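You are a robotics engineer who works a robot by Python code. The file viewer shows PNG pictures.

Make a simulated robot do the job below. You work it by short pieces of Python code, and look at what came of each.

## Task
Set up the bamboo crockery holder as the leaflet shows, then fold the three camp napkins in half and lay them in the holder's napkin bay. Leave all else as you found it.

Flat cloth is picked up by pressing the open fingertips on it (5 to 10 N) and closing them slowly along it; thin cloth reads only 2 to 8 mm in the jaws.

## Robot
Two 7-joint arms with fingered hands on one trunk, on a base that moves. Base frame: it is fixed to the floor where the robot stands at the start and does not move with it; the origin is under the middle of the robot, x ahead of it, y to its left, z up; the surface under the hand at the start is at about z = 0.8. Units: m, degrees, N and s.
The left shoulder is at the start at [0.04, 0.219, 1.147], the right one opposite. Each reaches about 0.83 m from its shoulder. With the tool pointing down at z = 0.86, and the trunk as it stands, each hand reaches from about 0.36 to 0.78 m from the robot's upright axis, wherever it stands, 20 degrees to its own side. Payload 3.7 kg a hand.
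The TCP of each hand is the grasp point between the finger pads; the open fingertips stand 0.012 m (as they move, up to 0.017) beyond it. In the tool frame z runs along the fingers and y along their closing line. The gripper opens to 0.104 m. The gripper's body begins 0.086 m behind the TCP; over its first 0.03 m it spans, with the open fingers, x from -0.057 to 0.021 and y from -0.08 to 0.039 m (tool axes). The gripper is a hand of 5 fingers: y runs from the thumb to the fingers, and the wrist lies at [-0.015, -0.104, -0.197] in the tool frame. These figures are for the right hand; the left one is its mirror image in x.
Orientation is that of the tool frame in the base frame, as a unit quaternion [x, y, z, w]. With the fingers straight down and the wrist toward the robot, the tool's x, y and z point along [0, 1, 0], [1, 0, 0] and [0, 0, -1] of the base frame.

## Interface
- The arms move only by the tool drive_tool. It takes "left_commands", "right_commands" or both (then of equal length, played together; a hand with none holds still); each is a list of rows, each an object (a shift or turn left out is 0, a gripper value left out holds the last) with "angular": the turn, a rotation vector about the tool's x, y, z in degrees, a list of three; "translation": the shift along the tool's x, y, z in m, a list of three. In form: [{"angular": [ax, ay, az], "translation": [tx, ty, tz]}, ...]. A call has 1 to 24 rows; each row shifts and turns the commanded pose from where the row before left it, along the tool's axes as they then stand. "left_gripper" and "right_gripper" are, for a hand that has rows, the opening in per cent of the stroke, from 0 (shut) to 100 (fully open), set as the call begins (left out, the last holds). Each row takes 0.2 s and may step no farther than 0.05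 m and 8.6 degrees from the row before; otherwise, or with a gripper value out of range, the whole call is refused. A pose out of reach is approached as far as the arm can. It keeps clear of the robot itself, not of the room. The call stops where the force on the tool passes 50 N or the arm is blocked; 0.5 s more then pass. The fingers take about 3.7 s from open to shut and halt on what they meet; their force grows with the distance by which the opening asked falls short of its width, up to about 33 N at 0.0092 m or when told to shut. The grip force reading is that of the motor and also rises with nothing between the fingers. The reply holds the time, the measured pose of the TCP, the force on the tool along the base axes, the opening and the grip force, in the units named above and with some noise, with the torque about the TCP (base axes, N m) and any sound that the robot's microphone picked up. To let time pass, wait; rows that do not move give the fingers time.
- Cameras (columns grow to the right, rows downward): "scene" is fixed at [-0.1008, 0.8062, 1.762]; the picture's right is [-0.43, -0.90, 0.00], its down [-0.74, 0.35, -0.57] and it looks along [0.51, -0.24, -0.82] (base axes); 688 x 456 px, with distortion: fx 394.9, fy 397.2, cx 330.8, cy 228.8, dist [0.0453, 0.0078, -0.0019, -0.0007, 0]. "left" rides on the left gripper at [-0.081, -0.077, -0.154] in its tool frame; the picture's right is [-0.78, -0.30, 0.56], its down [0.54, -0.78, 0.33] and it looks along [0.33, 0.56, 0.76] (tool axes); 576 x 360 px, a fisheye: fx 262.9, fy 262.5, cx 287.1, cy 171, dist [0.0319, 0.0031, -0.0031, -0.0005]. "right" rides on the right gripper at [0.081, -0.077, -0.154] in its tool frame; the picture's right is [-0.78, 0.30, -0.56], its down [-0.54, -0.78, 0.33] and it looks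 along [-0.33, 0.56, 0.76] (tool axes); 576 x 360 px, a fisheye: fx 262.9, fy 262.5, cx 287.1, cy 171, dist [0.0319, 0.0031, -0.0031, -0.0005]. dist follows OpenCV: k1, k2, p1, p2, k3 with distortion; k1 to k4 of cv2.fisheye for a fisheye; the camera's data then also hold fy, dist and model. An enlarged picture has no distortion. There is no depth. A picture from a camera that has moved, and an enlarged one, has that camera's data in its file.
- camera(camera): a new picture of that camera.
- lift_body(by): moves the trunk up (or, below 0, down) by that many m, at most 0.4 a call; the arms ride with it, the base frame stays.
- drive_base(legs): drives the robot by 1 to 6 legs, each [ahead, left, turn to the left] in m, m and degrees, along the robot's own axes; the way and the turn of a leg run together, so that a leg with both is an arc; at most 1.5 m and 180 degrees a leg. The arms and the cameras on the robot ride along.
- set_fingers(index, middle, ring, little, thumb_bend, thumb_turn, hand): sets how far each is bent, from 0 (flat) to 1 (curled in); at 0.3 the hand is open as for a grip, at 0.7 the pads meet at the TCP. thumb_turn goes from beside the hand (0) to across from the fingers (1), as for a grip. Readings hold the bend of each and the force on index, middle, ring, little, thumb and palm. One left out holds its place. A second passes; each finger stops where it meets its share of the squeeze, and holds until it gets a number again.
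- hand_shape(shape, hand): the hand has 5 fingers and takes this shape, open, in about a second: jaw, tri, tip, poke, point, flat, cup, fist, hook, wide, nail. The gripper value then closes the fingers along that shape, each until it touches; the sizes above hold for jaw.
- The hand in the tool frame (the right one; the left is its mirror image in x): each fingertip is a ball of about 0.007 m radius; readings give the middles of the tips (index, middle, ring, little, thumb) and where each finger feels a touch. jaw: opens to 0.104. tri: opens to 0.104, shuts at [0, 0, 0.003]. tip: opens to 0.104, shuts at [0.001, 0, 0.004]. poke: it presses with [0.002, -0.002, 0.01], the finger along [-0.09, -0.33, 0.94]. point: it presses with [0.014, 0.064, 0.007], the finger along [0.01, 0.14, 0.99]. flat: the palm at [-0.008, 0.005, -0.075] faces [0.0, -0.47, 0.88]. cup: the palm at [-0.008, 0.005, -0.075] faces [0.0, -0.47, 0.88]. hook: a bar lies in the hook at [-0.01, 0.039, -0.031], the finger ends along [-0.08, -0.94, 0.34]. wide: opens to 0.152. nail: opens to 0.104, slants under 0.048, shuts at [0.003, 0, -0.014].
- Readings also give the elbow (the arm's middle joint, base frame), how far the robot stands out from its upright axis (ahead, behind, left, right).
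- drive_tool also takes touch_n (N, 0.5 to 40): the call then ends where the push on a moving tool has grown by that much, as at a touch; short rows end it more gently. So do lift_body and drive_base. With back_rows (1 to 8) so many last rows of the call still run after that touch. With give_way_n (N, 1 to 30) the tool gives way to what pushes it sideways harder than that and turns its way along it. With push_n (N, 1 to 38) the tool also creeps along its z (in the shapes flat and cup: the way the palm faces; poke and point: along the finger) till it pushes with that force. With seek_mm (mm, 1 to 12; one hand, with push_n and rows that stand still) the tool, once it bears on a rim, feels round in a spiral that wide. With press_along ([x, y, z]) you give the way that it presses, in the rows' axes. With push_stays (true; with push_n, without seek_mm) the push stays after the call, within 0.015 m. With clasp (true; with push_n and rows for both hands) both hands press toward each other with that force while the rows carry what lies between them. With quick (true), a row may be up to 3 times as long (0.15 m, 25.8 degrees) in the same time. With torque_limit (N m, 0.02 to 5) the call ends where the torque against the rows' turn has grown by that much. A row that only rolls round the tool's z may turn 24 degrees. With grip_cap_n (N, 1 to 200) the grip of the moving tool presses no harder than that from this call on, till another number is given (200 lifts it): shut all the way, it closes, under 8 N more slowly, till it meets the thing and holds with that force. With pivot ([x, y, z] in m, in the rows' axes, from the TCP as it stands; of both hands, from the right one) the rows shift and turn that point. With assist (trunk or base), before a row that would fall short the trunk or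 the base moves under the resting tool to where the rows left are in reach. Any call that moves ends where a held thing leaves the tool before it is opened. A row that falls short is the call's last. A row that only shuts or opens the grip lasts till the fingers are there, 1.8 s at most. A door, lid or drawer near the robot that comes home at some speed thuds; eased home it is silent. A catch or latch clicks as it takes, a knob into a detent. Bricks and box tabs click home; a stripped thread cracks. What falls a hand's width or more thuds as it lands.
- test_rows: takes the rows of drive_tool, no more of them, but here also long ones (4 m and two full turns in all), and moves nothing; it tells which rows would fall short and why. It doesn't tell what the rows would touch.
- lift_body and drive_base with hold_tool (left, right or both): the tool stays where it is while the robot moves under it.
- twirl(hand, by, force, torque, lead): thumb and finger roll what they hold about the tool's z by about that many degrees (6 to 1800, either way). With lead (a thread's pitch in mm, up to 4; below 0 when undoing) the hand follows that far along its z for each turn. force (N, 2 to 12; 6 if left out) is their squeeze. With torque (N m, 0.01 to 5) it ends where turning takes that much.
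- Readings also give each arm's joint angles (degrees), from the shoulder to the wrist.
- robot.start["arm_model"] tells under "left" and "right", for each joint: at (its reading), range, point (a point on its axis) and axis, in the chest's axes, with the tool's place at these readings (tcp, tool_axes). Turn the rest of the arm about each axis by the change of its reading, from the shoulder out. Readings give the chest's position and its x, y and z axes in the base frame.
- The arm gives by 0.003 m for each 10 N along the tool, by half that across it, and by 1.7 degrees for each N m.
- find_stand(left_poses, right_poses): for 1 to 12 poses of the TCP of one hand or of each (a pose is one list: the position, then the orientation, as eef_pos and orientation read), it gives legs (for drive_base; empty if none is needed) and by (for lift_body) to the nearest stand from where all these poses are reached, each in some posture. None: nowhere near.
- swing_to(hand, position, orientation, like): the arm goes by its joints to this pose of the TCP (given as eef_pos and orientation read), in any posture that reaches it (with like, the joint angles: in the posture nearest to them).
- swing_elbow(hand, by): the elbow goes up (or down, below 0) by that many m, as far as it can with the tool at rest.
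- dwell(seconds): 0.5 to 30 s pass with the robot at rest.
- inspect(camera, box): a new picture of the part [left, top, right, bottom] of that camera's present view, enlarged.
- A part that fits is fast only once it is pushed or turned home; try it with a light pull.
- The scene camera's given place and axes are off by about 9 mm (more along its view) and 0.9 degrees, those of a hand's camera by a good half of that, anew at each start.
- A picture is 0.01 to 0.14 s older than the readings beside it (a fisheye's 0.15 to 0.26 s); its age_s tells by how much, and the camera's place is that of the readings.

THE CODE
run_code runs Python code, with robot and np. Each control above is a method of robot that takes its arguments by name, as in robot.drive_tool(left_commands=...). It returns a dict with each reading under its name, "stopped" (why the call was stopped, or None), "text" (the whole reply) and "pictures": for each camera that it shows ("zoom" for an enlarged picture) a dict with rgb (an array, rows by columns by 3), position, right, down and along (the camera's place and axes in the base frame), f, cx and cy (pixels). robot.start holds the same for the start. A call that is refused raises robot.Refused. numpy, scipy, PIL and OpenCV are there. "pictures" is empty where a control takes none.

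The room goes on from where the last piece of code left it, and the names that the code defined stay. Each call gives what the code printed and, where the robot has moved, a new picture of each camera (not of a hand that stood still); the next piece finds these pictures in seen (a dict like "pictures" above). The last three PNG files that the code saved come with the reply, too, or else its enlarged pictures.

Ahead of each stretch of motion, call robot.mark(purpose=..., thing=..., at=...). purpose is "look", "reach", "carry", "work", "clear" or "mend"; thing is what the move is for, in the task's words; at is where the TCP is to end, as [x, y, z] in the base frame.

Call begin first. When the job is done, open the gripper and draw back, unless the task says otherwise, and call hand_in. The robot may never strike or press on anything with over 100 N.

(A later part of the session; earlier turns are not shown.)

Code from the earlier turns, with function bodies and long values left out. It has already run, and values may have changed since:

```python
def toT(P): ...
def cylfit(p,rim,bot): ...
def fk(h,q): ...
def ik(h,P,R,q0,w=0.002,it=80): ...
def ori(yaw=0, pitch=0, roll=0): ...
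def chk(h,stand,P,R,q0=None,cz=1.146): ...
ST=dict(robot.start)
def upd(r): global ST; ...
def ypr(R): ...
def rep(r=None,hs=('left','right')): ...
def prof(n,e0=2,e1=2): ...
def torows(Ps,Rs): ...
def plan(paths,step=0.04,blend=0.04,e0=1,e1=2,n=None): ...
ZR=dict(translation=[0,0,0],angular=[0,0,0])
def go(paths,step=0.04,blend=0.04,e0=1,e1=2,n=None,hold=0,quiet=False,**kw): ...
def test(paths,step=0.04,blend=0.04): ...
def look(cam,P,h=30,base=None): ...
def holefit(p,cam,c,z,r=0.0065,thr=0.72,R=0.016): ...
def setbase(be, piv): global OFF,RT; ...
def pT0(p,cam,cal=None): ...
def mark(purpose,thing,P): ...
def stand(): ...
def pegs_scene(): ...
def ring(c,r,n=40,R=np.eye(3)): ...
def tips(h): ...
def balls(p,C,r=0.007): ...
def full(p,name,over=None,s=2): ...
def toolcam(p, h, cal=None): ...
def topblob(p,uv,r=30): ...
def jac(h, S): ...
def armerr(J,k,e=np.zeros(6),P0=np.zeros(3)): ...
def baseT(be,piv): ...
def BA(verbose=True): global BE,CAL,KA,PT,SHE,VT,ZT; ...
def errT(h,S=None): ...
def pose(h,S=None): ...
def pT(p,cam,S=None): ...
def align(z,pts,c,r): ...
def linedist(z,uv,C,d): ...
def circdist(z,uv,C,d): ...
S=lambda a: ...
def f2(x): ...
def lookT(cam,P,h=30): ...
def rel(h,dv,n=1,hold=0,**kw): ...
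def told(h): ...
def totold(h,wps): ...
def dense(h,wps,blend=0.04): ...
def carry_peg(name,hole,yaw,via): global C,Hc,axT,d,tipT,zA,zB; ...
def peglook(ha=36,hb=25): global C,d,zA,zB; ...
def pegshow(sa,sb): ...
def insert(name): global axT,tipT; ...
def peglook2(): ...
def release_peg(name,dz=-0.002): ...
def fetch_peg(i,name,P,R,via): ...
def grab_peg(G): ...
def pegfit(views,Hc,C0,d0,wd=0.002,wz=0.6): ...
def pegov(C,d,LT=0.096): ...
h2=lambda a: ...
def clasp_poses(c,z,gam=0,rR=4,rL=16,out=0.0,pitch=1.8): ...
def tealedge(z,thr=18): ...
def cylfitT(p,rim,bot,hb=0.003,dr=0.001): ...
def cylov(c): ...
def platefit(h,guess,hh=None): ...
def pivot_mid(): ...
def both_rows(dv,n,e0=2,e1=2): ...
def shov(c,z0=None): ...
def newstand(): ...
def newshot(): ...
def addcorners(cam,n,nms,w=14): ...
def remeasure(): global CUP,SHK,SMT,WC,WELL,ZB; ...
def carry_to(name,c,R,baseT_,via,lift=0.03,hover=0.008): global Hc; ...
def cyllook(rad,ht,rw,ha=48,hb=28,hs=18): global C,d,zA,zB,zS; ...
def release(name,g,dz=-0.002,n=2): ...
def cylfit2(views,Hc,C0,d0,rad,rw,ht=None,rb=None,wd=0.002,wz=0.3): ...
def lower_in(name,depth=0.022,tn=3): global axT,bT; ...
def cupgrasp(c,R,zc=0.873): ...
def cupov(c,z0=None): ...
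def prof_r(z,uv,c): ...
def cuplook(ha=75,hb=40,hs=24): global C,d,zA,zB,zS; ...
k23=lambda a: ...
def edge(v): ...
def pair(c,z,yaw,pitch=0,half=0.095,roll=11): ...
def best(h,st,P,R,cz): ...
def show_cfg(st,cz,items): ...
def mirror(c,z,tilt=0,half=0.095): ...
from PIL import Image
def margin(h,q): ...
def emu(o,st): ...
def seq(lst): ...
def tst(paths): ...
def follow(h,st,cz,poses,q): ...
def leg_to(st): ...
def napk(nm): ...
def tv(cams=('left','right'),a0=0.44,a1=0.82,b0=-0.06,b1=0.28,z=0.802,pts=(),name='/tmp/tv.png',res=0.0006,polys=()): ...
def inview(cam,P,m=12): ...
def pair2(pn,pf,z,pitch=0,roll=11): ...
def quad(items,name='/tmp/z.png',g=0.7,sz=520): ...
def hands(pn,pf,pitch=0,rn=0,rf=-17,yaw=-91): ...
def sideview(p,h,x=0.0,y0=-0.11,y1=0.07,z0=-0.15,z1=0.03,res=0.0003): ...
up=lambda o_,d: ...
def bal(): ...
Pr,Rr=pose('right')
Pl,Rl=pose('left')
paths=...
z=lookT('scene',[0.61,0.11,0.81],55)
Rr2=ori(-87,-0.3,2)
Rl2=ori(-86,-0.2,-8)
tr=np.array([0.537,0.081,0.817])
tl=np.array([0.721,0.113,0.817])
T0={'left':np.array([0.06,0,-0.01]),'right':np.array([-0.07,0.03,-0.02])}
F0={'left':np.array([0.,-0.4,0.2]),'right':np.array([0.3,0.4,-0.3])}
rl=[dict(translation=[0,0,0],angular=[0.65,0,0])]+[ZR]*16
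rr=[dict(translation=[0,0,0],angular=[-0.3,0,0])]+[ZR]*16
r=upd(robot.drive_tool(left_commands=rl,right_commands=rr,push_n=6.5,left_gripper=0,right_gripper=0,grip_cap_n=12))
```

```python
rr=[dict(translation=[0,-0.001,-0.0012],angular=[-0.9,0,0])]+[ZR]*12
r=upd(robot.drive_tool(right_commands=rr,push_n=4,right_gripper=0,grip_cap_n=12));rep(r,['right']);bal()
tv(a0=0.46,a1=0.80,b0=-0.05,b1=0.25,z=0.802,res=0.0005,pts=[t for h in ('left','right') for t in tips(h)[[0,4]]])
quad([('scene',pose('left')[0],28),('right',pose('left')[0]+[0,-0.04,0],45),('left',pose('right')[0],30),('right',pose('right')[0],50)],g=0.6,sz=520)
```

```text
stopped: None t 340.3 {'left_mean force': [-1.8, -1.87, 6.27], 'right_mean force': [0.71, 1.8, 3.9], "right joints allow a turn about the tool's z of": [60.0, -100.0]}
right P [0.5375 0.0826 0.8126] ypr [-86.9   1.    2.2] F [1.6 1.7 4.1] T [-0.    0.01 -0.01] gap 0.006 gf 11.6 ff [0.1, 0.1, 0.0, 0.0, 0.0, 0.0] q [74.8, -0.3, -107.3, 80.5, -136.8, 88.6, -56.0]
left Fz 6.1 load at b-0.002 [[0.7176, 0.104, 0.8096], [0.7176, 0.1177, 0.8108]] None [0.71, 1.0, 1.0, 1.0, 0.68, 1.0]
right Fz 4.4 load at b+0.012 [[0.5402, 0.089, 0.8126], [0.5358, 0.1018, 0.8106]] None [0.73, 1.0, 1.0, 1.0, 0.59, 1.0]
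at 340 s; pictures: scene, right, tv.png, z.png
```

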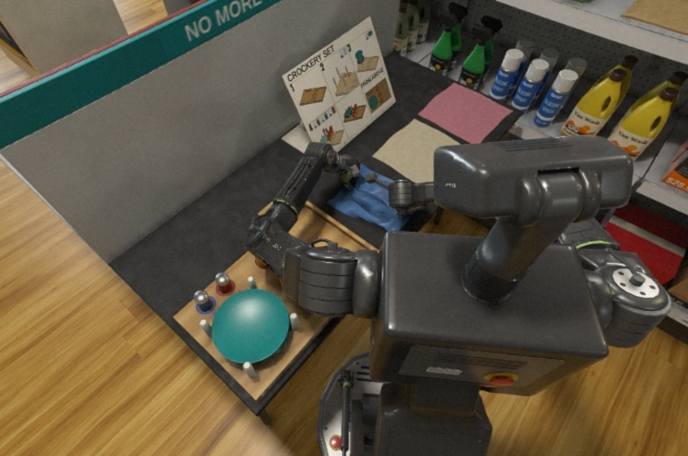

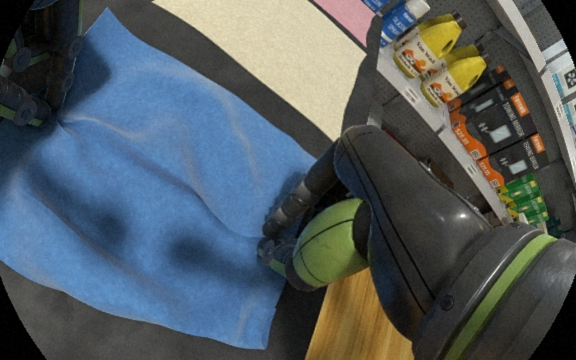

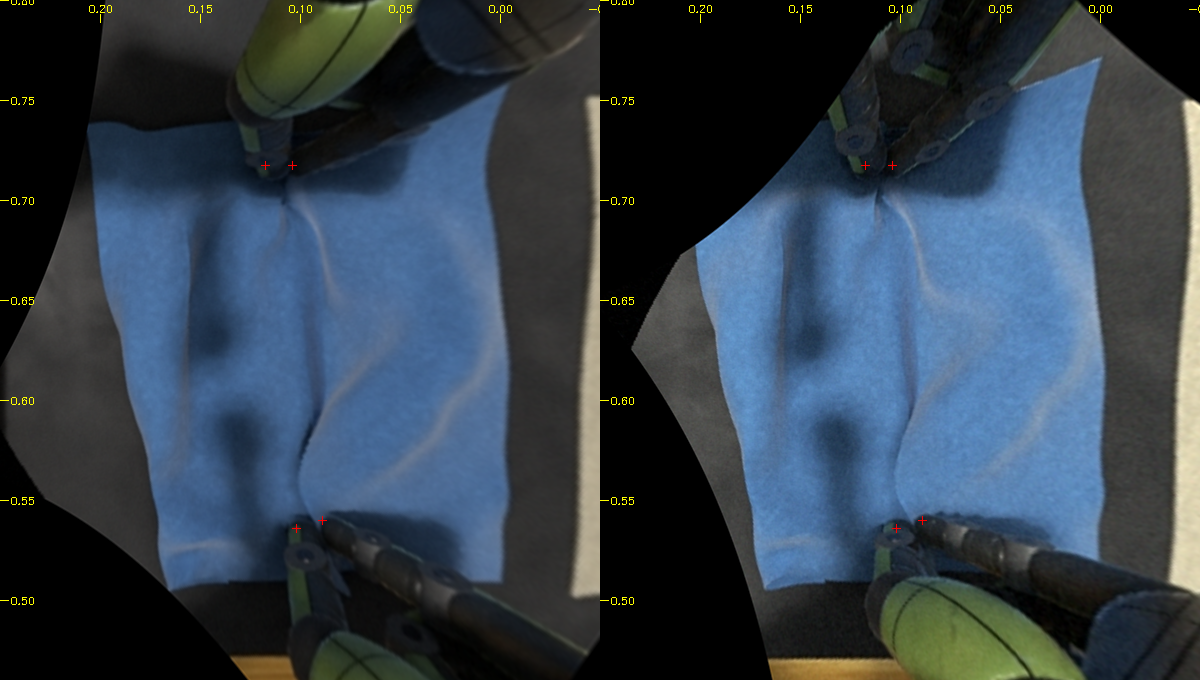

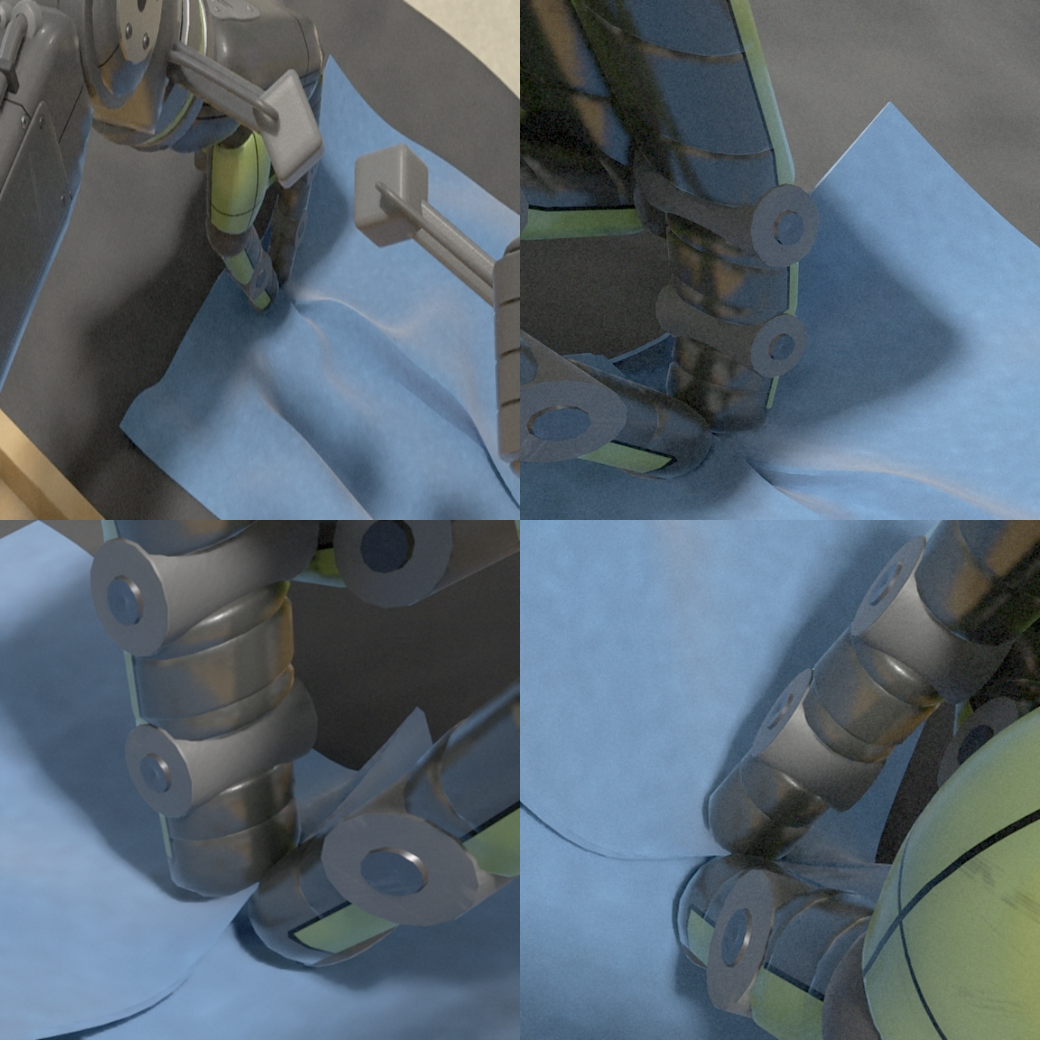

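```python
Pl,Rl=pose('left');Pr,Rr=pose('right')
mark('work','blue napkin',[0.537,0.10,0.975])
Rr2=ori(-90,0,3);Rl2=ori(-90,0,-13)
r=go({'left':[(Pl+[-0.001,0,0.02],Rl),(np.array([0.721,0.10,0.975]),Rl2)],'right':[(Pr+[0.001,0.003,0.02],Rr),(np.array([0.541,0.10,0.975]),Rr2)]},step=0.018,blend=0.015,e0=2,e1=2)
zs=lookT('scene',[0.63,0.10,0.90],55);Image.fromarray((255*(zs['rgb']/255.)**0.7).astype(np.uint8)).save('/tmp/z2.png')
quad([('left',pose('right')[0]-[0,0,0.05],55),('right',pose('left')[0]-[0,0,0.05],55),('left',[0.68,0.10,0.92],90),('right',[0.58,0.10,0.92],90)],g=0.75)
```

```text
stopped: stopped in row 5 (left hand): the held thing left the tool; the commanded pose is now the measured one t 341.5 {"left joints allow a turn about the tool's z of": [60.0, -140.0], "right joints allow a turn about the tool's z of": [80.0, -90.0], 'stopped in row 5 (left hand)': 'the held thing left the tool; the commanded pose is now the measured one'}
left P [0.7198 0.11   0.8577] ypr [-86.9  -0.8  -9.1] F [ 0.1 -0.4  0. ] T [ 0.02  0.01 -0.02] gap 0.0 gf 1.1 ff [0.0, 0.0, 0.0, 0.1, 0.1, 0.1] q [43.3, 34.3, -36.4, 78.0, 62.6, -65.8, -8.9]
right P [0.5392 0.0876 0.8594] ypr [-87.3   1.2   2. ] F [ 0.4  0.2 -0.6] T [-0.09  0.03 -0.02] gap 0.0055 gf 11.8 ff [0.0, 0.0, 0.0, 0.1, 0.0, 0.0] q [79.5, 0.4, -104.2, 85.5, -132.8, 93.8, -56.1]
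at 346 s; pictures: scene, right, left, z2.png, z.png
```

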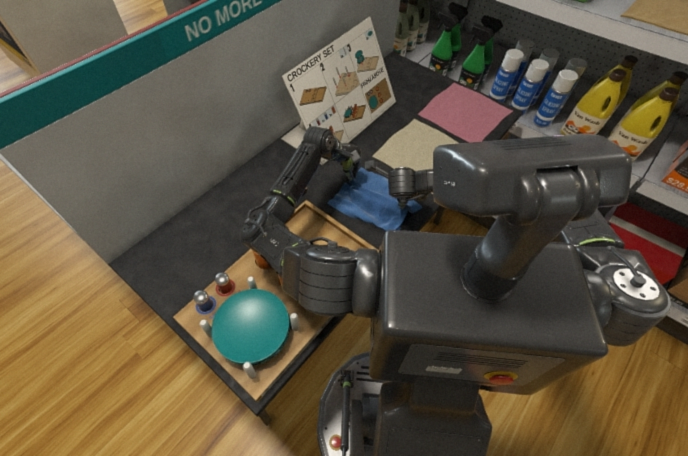

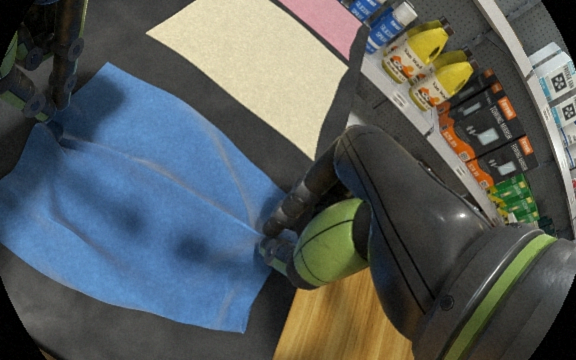

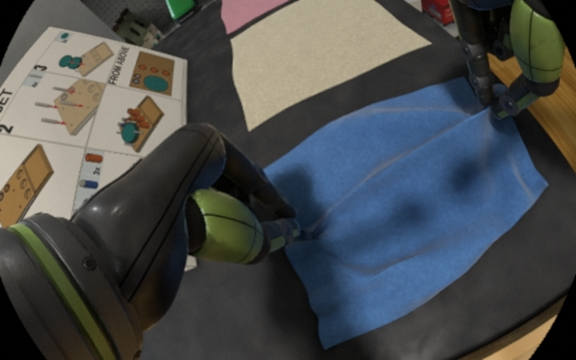

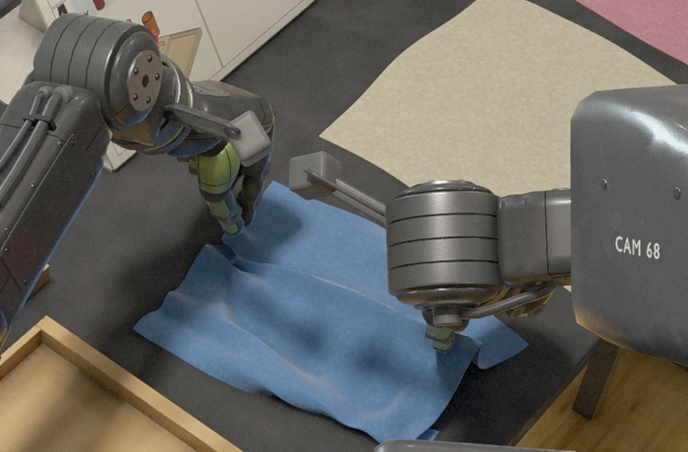

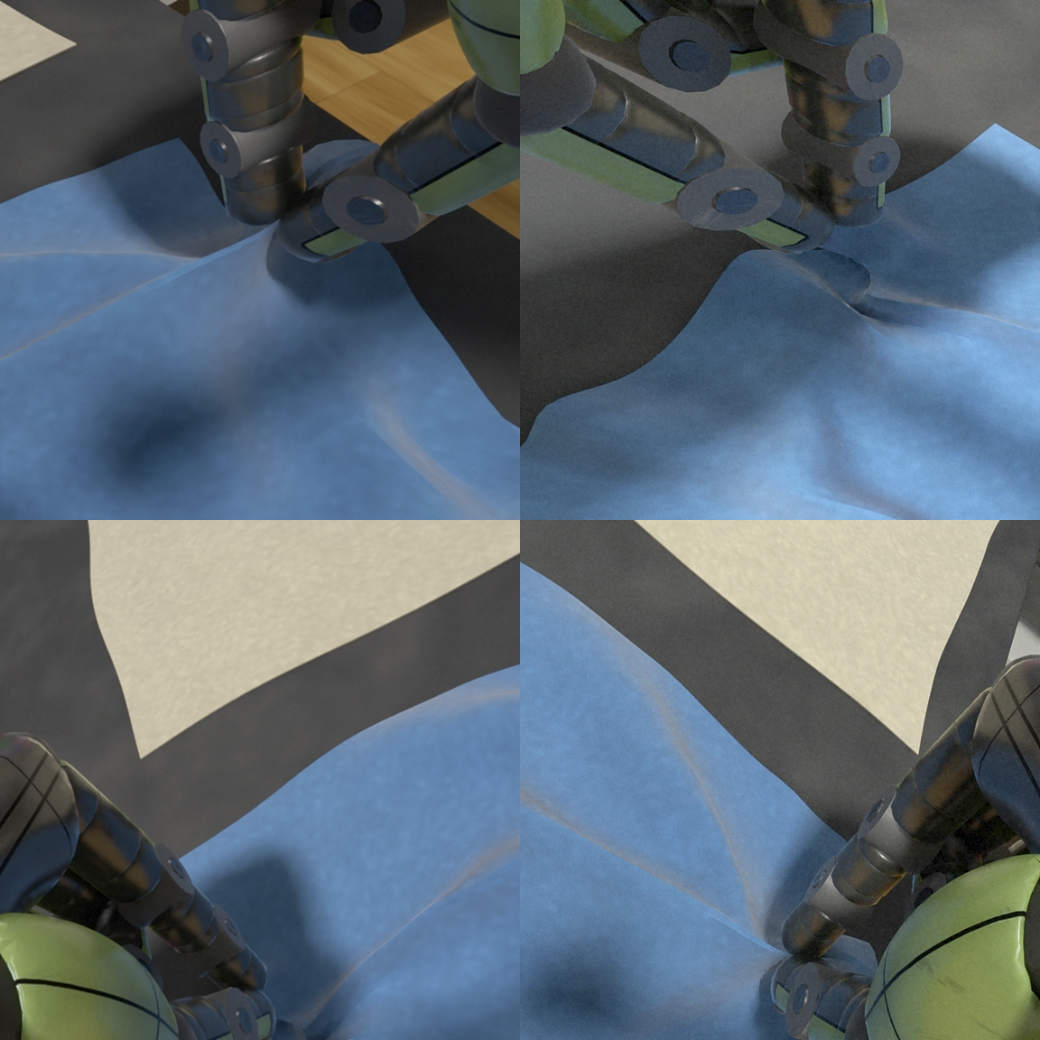

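```python
tv(a0=0.46,a1=0.80,b0=-0.05,b1=0.25,z=0.803,res=0.0005,pts=[t for h in ('left','right') for t in tips(h)[[0,4]]])
quad([('scene',[0.72,0.11,0.81],22),('right',[0.72,0.11,0.81],32),('left',[0.70,0.12,0.81],50),('scene',[0.53,0.14,0.81],22)],g=0.6,sz=600)
```

```text
at 350 s; pictures: tv.png, z.png
```

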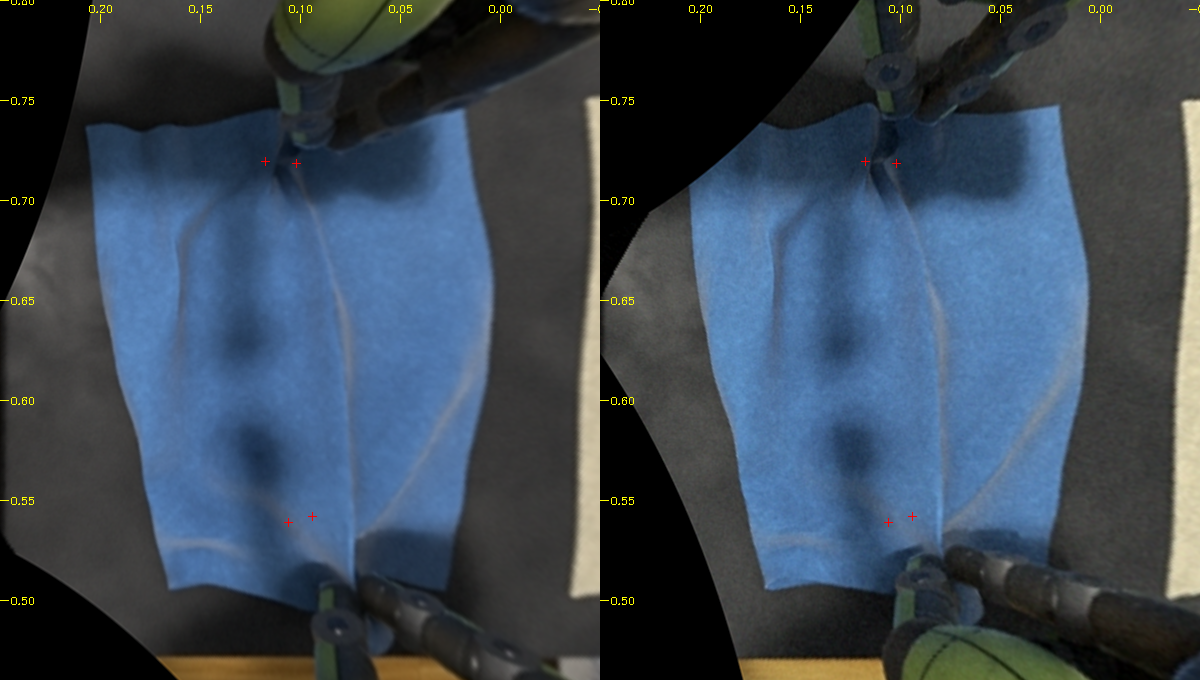

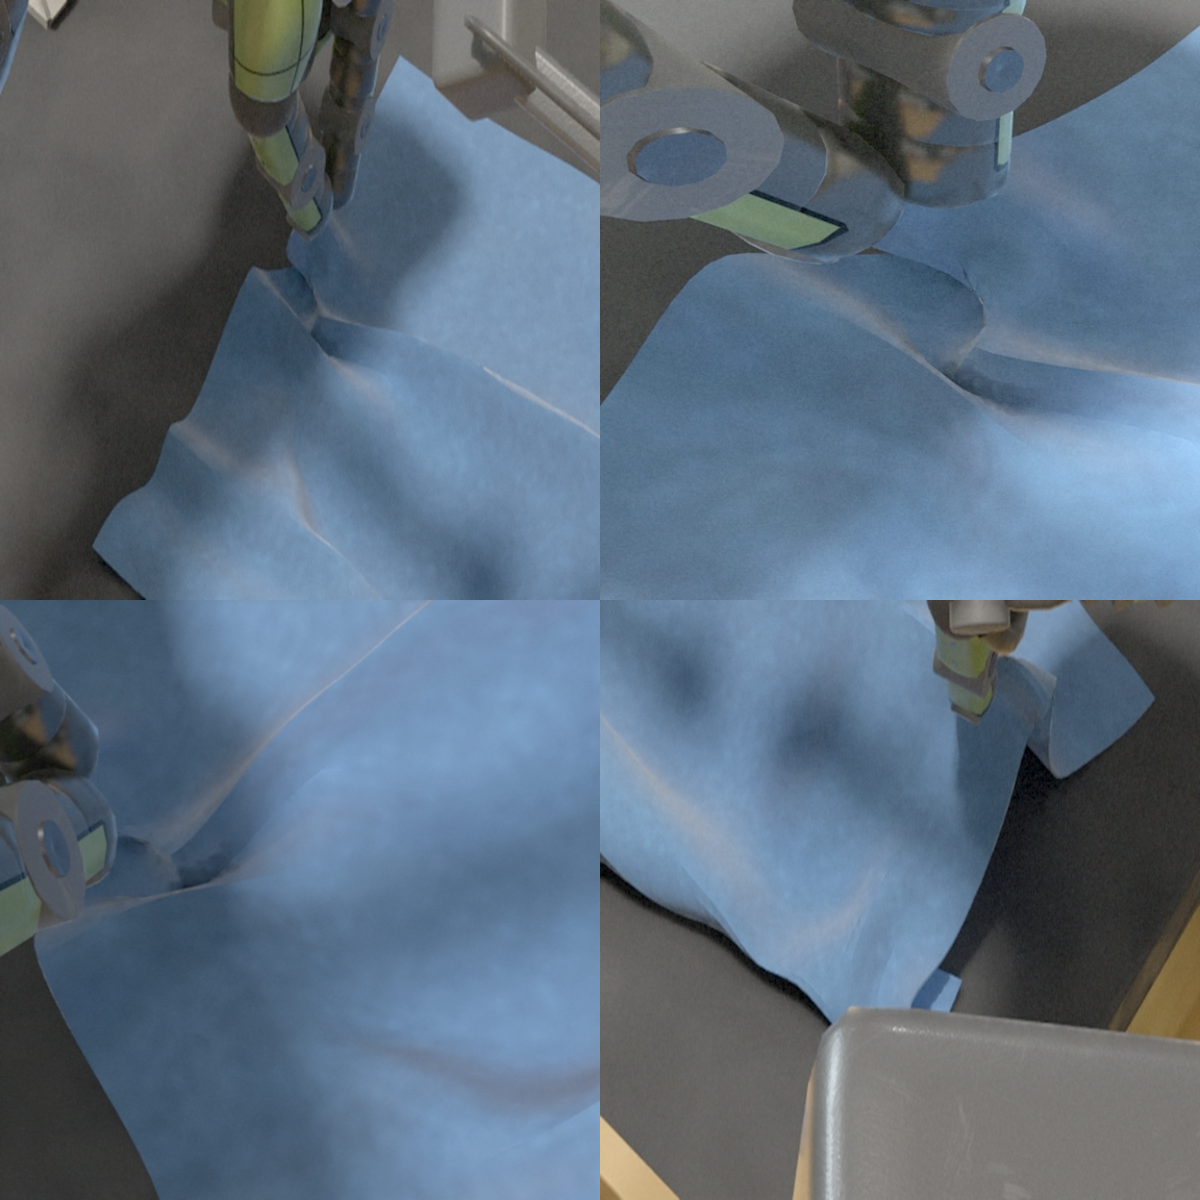

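```python
Pl,Rl=pose('left');Pr,Rr=pose('right')
Rl2=ori(-87,-0.9,-4);Rr2=ori(-87,1,11)
tl=np.array([0.716,0.111,0.8175])
mark('mend','blue napkin',tl)
paths={'left':[(tl+[0,0,0.02],Rl2),(tl,Rl2)],'right':[(np.array([0.538,0.088,0.842]),Rr2)]}
r=go(paths,n=7,blend=0.01,e0=1,e1=2,left_gripper=28,quiet=True)
r=upd(robot.drive_tool(left_commands=[ZR]*6,push_n=5));bal()
r=upd(robot.drive_tool(left_commands=[ZR]*7,push_n=5,left_gripper=55));rep(r);bal()
tv(a0=0.46,a1=0.80,b0=-0.05,b1=0.25,z=0.803,res=0.0005,pts=[t for h in ('left','right') for t in tips(h)[[0,4]]])
quad([('scene',[0.72,0.11,0.81],22),('right',[0.72,0.11,0.81],36)],g=0.6,sz=600)
```

```text
left Fz 0.3 load at b+0.051 [[0.7171, 0.0885, 0.8118], [0.7152, 0.1324, 0.8132]] None [0.58, 0.93, 0.95, 0.96, 0.59, 1.0]
right Fz -0.1 load at b+0.034 [[0.5407, 0.0944, 0.8416], [0.5359, 0.1059, 0.8396]] None [0.73, 1.0, 1.0, 1.0, 0.62, 1.0]
stopped: None t 355.3 {'left_mean force': [-0.2, 0.22, 4.98], 'right_mean force': [0.36, 0.41, -0.39], "left joints allow a turn about the tool's z of": [60.0, -140.0]}
left P [0.7157 0.1101 0.8132] ypr [-87.   -0.1  -4.1] F [-0.9  1.   6.3] T [-0.15  0.   -0.04] gap 0.0576 gf 0.0 ff [0.0, 0.0, 0.0, 0.0, 0.0, 0.0] q [39.4, 33.0, -38.7, 77.6, 56.1, -59.2, -9.4]
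right P [0.5375 0.0885 0.8423] ypr [-87.1   1.2  11. ] F [ 0.5  0.3 -0.4] T [-0.06  0.06 -0.02] gap 0.0055 gf 12.4 ff [0.0, 0.0, 0.1, 0.1, 0.0, 0.0] q [76.9, 4.9, -105.9, 91.3, -140.7, 88.2, -48.0]
left Fz 6.1 load at b-0.037 [[0.7173, 0.0749, 0.8084], [0.7133, 0.1468, 0.8099]] None [0.48, 0.93, 0.95, 0.96, 0.48, 1.0]
right Fz -0.1 load at b+0.022 [[0.5402, 0.0947, 0.8418], [0.5355, 0.1062, 0.8397]] None [0.73, 1.0, 1.0, 1.0, 0.62, 1.0]
at 355 s; pictures: scene, right, left, tv.png, z.png
```

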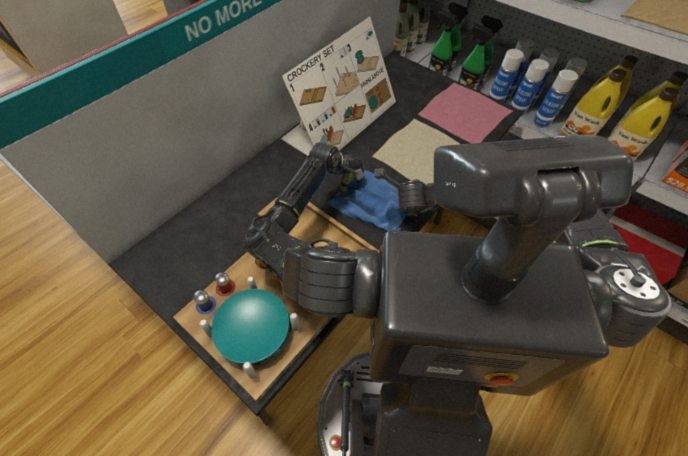

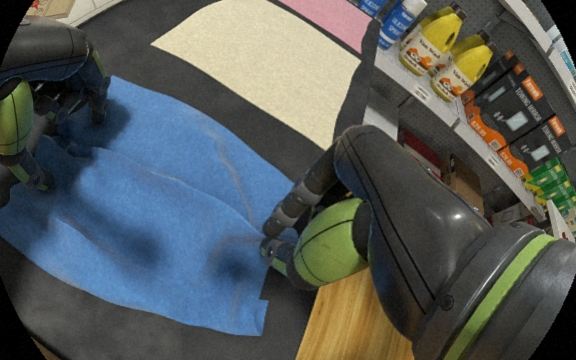

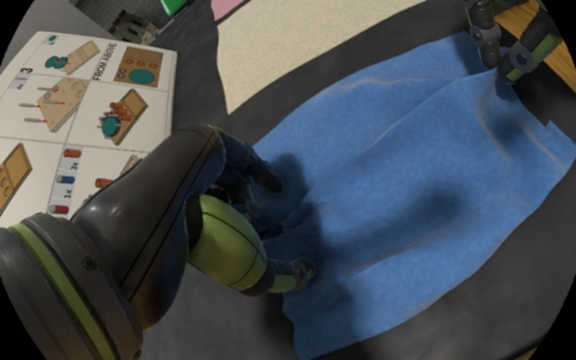

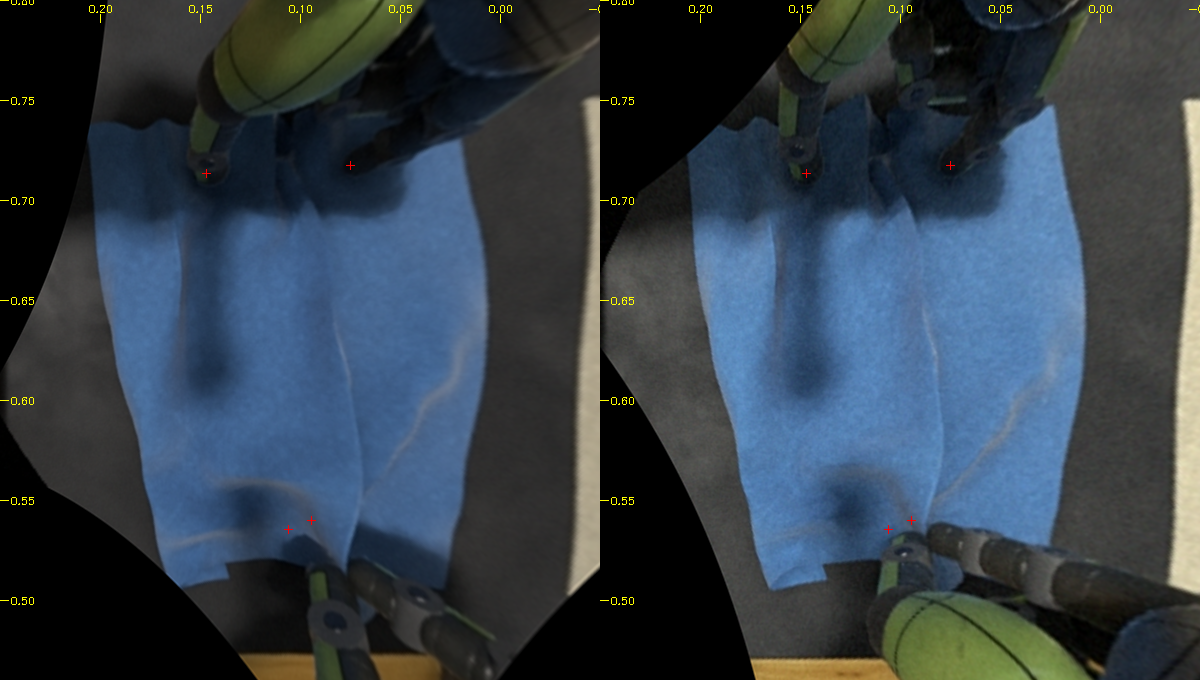

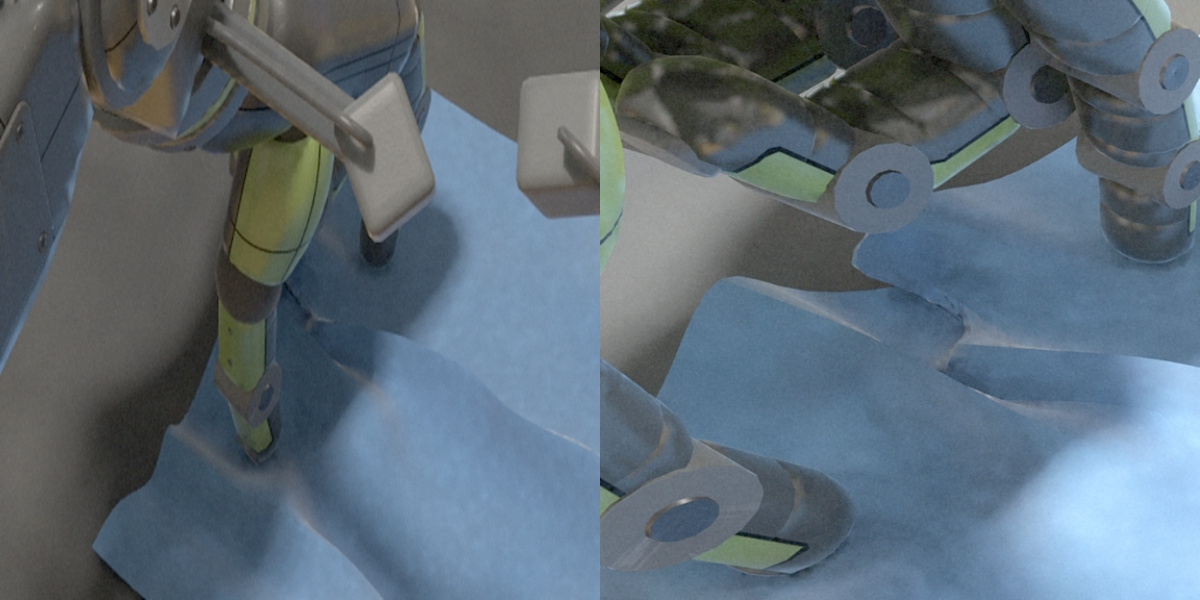

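```python
r=upd(robot.drive_tool(left_commands=[dict(translation=[0,0,0],angular=[-0.55,0,0])]+[ZR]*3,push_n=5));bal()
r=upd(robot.drive_tool(left_commands=[ZR]*7,push_n=5,left_gripper=88));rep(r,['left']);bal()
tv(a0=0.46,a1=0.80,b0=-0.05,b1=0.25,z=0.803,res=0.0005,pts=[t for h in ('left','right') for t in tips(h)[[0,4]]])
quad([('left',[0.72,0.11,0.81],60),('right',[0.72,0.11,0.81],40)],g=0.6,sz=600)
```

```text
left Fz 5.1 load at b-0.028 [[0.7173, 0.0745, 0.8094], [0.7134, 0.1465, 0.8092]] None [0.47, 0.93, 0.95, 0.96, 0.48, 1.0]
right Fz 0.0 load at b+0.051 [[0.5404, 0.0946, 0.8417], [0.5357, 0.1062, 0.8397]] None [0.73, 1.0, 1.0, 1.0, 0.62, 1.0]
stopped: None t 358.7 {'left_mean force': [0.58, -0.93, 4.45], 'right_mean force': [0.33, 0.51, -0.4], "left joints allow a turn about the tool's z of": [60.0, -140.0]}
left P [0.7155 0.11   0.8112] ypr [-87.    0.1  -4.2] F [ 0.1 -1.   4. ] T [ 0.    0.   -0.03] gap 0.0828 gf 0.5 ff [0.1, 0.1, 0.0, 0.0, 0.1, 0.0] q [39.1, 33.1, -38.6, 77.7, 56.1, -58.8, -9.5]
left Fz 3.8 load at b-0.014 [[0.7175, 0.0611, 0.8075], [0.7124, 0.1602, 0.808]] None [0.37, 0.95, 0.97, 0.98, 0.39, 0.98]
right Fz -0.1 load at b-0.005 [[0.5405, 0.0946, 0.8416], [0.5358, 0.1061, 0.8396]] None [0.73, 1.0, 1.0, 1.0, 0.62, 1.0]
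at 359 s; pictures: scene, left, tv.png, z.png
```

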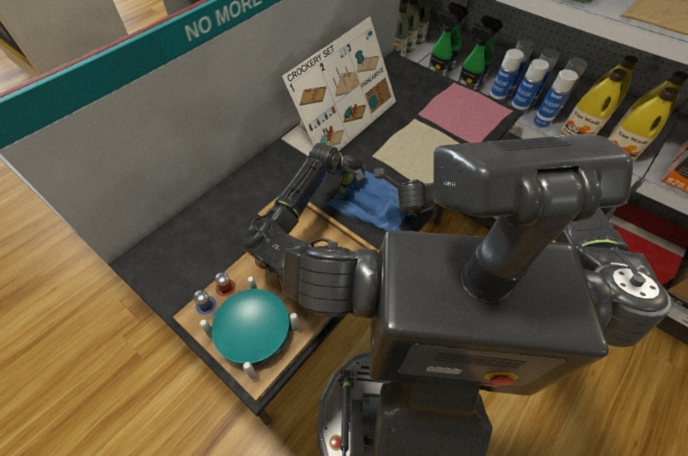

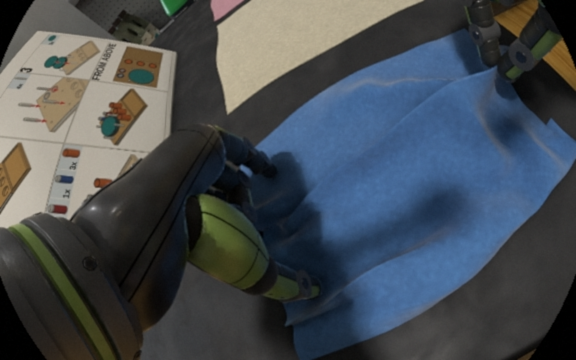

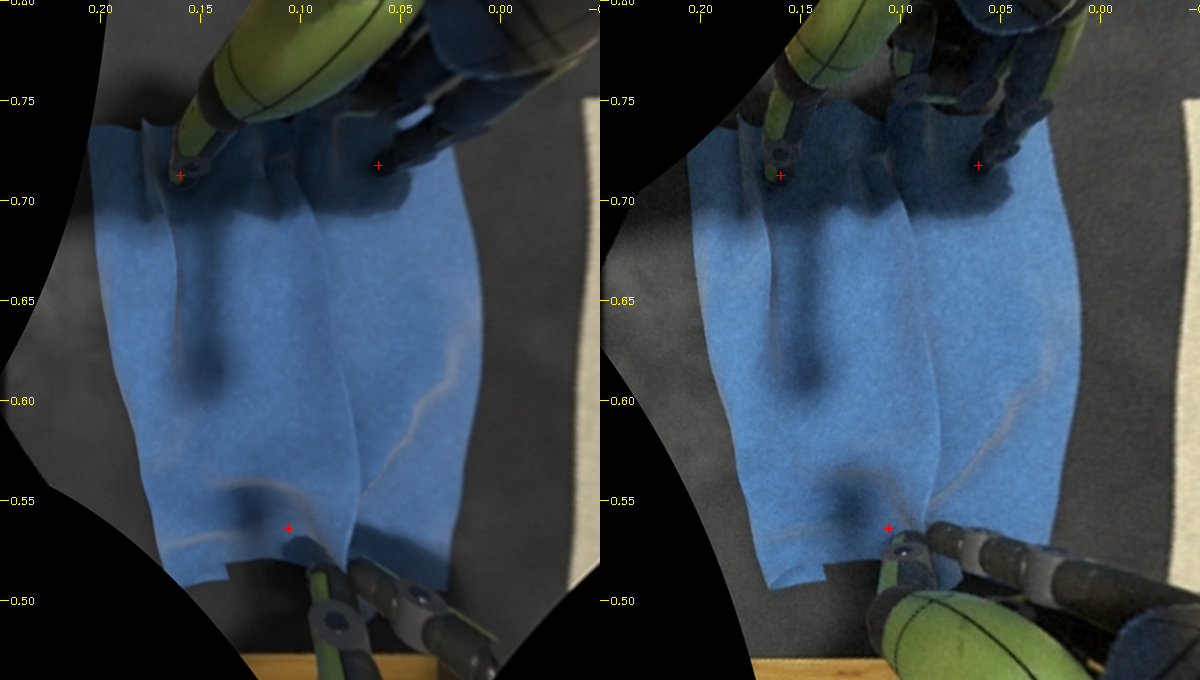

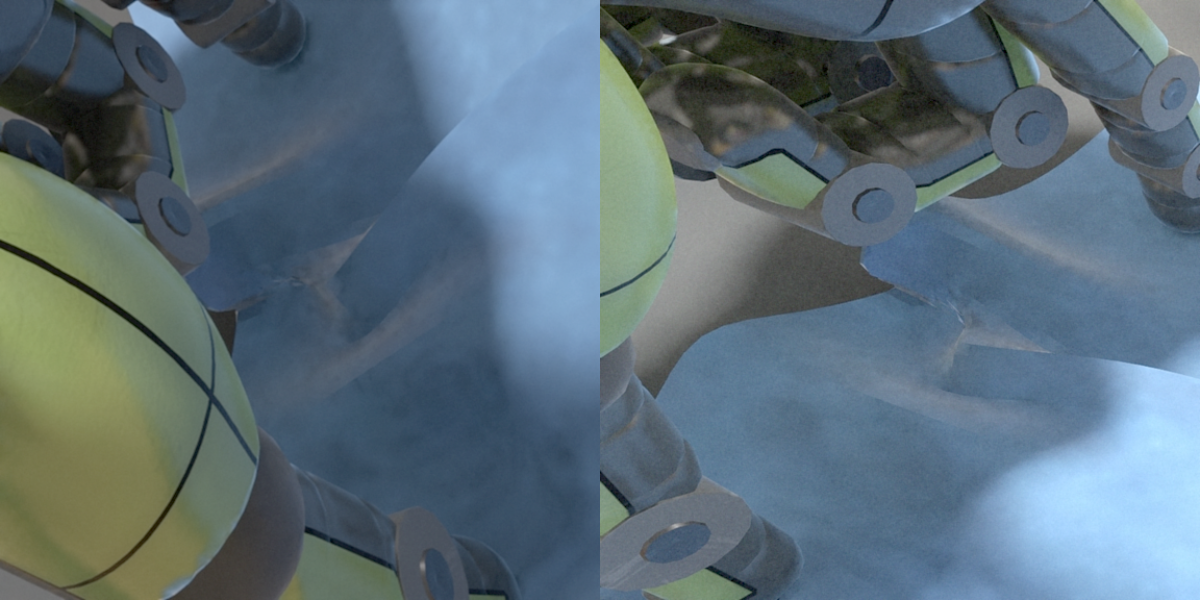

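```python
Pl,Rl=pose('left');Pr,Rr=pose('right')
Rl2=ori(-86,-0.4,-4);Rr2=ori(-87,1,18)
tl=np.array([0.699,0.1115,0.8150])
paths={'left':[(Pl+[0,0,0.012],Rl),(tl+[0,0,0.012],Rl2)],'right':[(np.array([0.536,0.088,0.846]),Rr2)]}
r=go({'left':[paths['left'][0]]},n=2,e0=0,e1=0,quiet=True)
r=go({'left':[paths['left'][1]],'right':paths['right']},n=8,e0=1,e1=1,left_gripper=41,quiet=True)
r=go({'left':[(tl,Rl2)]},n=3,e0=1,e1=1,quiet=True)
r=upd(robot.drive_tool(left_commands=[ZR]*7,push_n=5));bal()
quad([('left',[0.70,0.11,0.81],55),('right',[0.70,0.11,0.81],40)],g=0.6,sz=520,name='/tmp/z0.png')
F=toT(ST['left_contact_force'])-F0['left'];T=toT(ST['left_ft_torque'])-T0['left'];lb=(T[0]-0.011*F[1])/max(F[2],1)
th=float(np.clip(lb/0.028*0.5,-0.5,0.5))
r=upd(robot.drive_tool(left_commands=[dict(translation=[0,0,0],angular=[th,0,0])]+[ZR]*7,push_n=5,left_gripper=24,grip_cap_n=7));rep(r,['left']);bal()
quad([('left',[0.70,0.11,0.81],55),('right',[0.70,0.11,0.81],40)],g=0.6,sz=520)
tv(a0=0.46,a1=0.80,b0=-0.05,b1=0.25,z=0.803,res=0.0005,pts=[t for h in ('left','right') for t in tips(h)[[0,4]]])
```

```text
left Fz 4.8 load at b-0.004 [[0.7003, 0.083, 0.8082], [0.6956, 0.1409, 0.8101]] None [0.54, 0.93, 0.95, 0.96, 0.53, 1.0]
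right Fz 0.0 load at b+0.048 [[0.5384, 0.0945, 0.8462], [0.5333, 0.1054, 0.8435]] None [0.73, 1.0, 1.0, 1.0, 0.62, 1.0]
stopped: None t 366.8 {'left_mean force': [1.24, -1.88, 4.47], 'right_mean force': [0.56, 0.62, -0.34], "left joints allow a turn about the tool's z of": [70.0, -150.0]}
left P [0.6984 0.1109 0.8117] ypr [-85.9  -0.1  -4. ] F [ 0.5 -2.2  4.4] T [ 0.02  0.   -0.01] gap 0.0209 gf 2.2 ff [0.0, 0.0, 0.1, 0.0, 0.0, 0.0] q [37.6, 33.1, -39.0, 81.8, 52.6, -59.5, -4.3]
left Fz 4.2 load at b-0.004 [[0.6986, 0.0958, 0.8089], [0.697, 0.1224, 0.8104]] None [0.64, 0.99, 1.0, 1.0, 0.64, 1.0]
right Fz 0.1 load at b+0.048 [[0.5383, 0.0945, 0.8462], [0.5332, 0.1054, 0.8435]] None [0.73, 1.0, 1.0, 1.0, 0.62, 1.0]
at 367 s; pictures: scene, right, left, z0.png, z.png, tv.png
```

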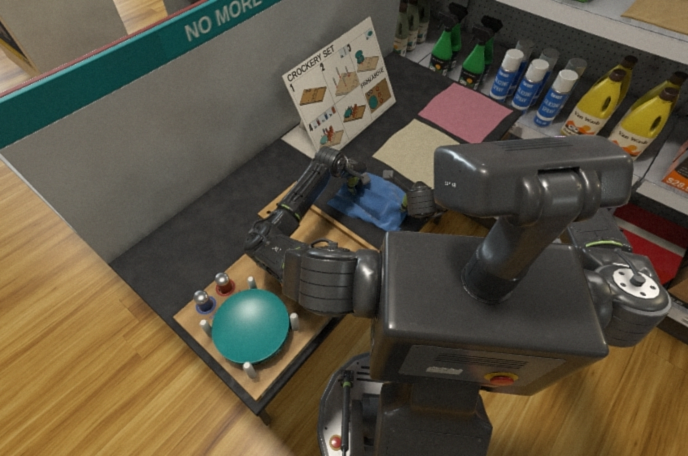

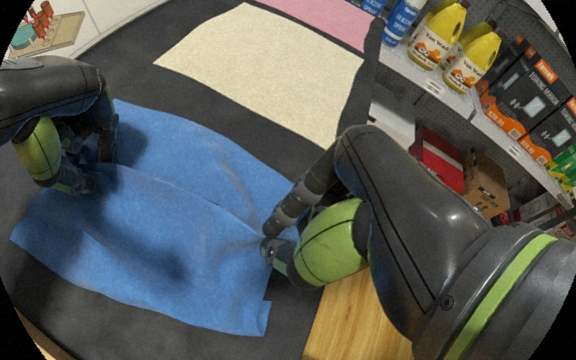

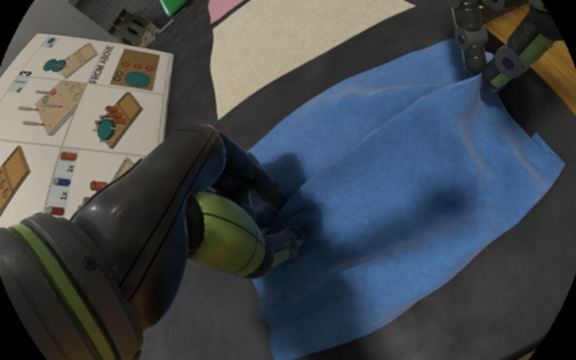

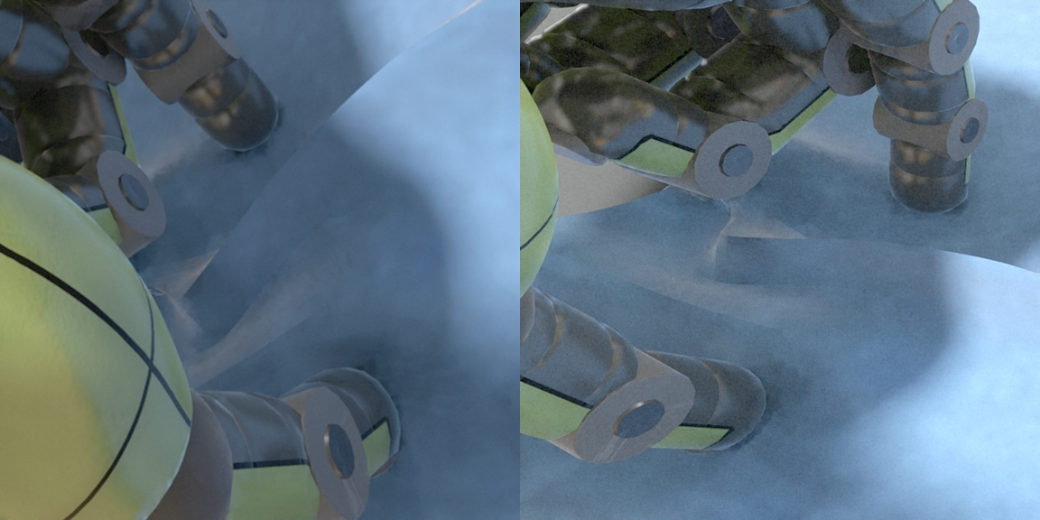

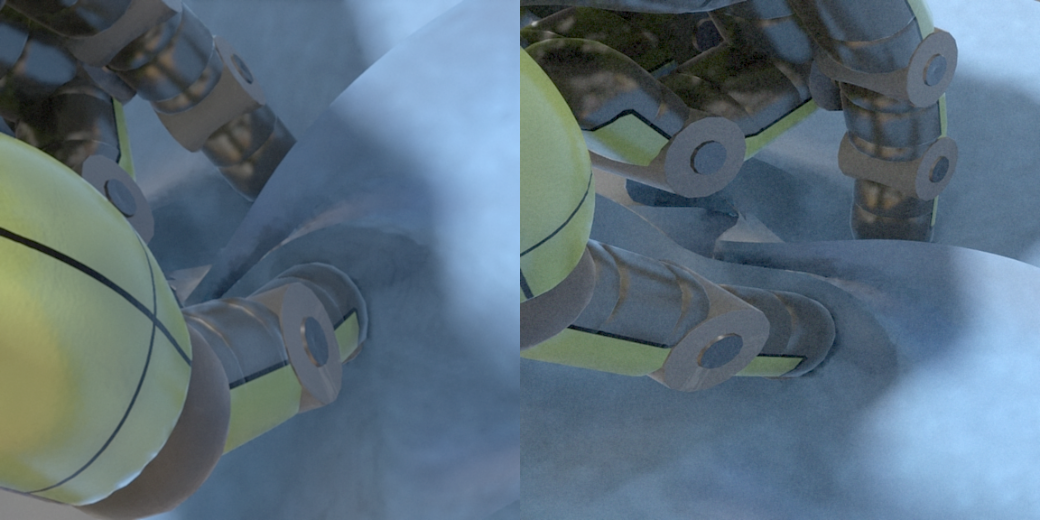

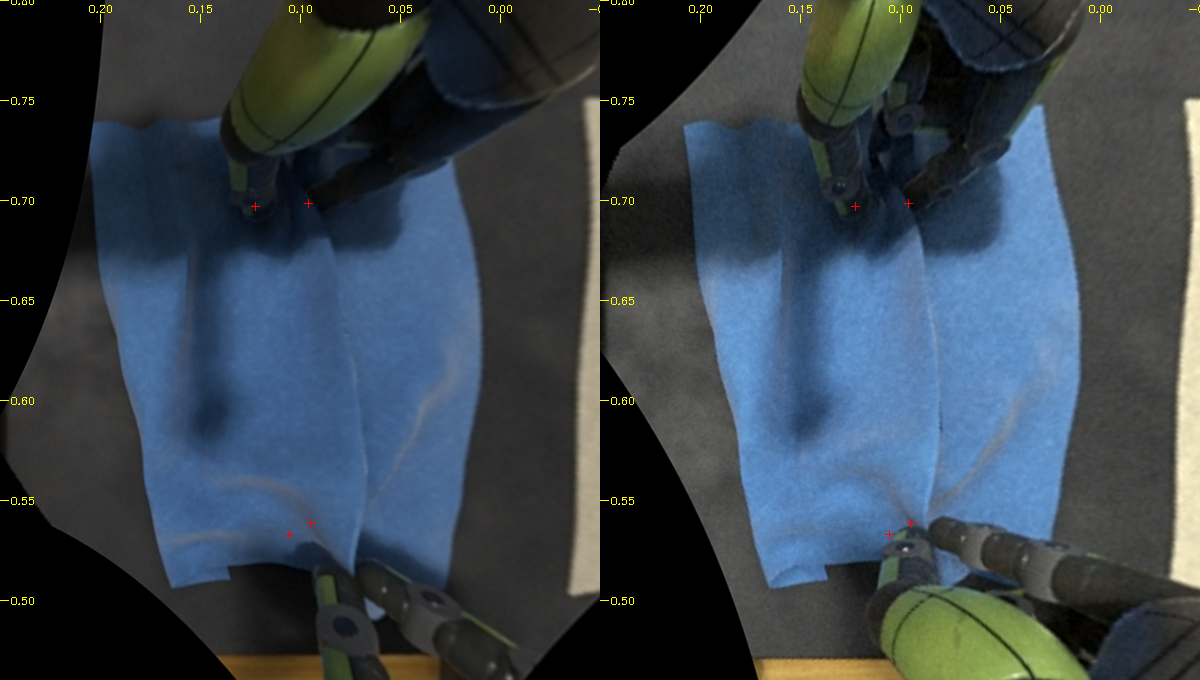

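```python
mark('work','blue napkin',[0.537,0.10,0.975])
r=upd(robot.drive_tool(left_commands=[ZR]*7,push_n=4,left_gripper=0,grip_cap_n=7));rep(r,['left'])
Pl,Rl=pose('left');Pr,Rr=pose('right')
Rr2=ori(-90,0,14);Rl2=ori(-90,0,-9)
r=go({'left':[(Pl+[0,0,0.035],Rl),(np.array([0.699,0.10,0.975]),Rl2)],'right':[(Pr+[0.001,0.002,0.004],Rr),(np.array([0.538,0.10,0.975]),Rr2)]},step=0.018,blend=0.015,e0=3,e1=2,grip_cap_n=12)
zs=lookT('scene',[0.63,0.10,0.90],55);Image.fromarray((255*(zs['rgb']/255.)**0.7).astype(np.uint8)).save('/tmp/z2.png')
quad([('left',pose('right')[0]-[0,0,0.05],55),('right',pose('left')[0]-[0,0,0.05],55),('left',[0.68,0.10,0.92],90),('right',[0.58,0.10,0.92],90)],g=0.75)
```

```text
stopped: None t 368.9 {'left_mean force': [1.19, -2.02, 3.88], 'right_mean force': [0.56, 0.66, -0.32], "left joints allow a turn about the tool's z of": [70.0, -150.0]}
left P [0.699  0.111  0.8119] ypr [-85.9  -0.1  -4. ] F [ 0.7 -2.3  3.6] T [ 0.04 -0.01  0.  ] gap 0.011 gf 7.2 ff [0.1, 0.0, 0.0, 0.0, 0.0, 0.0] q [37.7, 33.1, -39.1, 81.8, 52.7, -59.6, -4.4]
stopped: None t 371.8 {"left joints allow a turn about the tool's z of": [70.0, -160.0], "right joints allow a turn about the tool's z of": [250.0, -100.0]}
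left P [0.6982 0.1    0.9728] ypr [-89.8  -0.2  -8.9] F [ 0.2 -0.4  0.2] T [ 0.07  0.02 -0.04] gap 0.0108 gf 12.2 ff [0.1, 0.0, 0.0, 0.0, 0.0, 0.0] q [53.2, 34.0, -34.3, 85.8, 64.8, -79.6, -2.0]
right P [0.5383 0.1003 0.9747] ypr [-89.9   0.2  14. ] F [ 0.5  0.2 -0.3] T [-0.04  0.05 -0.02] gap 0.0055 gf 12.0 ff [0.0, 0.0, 0.1, 0.1, 0.0, 0.1] q [88.7, 6.9, -94.8, 101.6, -128.7, 99.6, -47.4]
at 373 s; pictures: scene, right, left, z2.png, z.png
```

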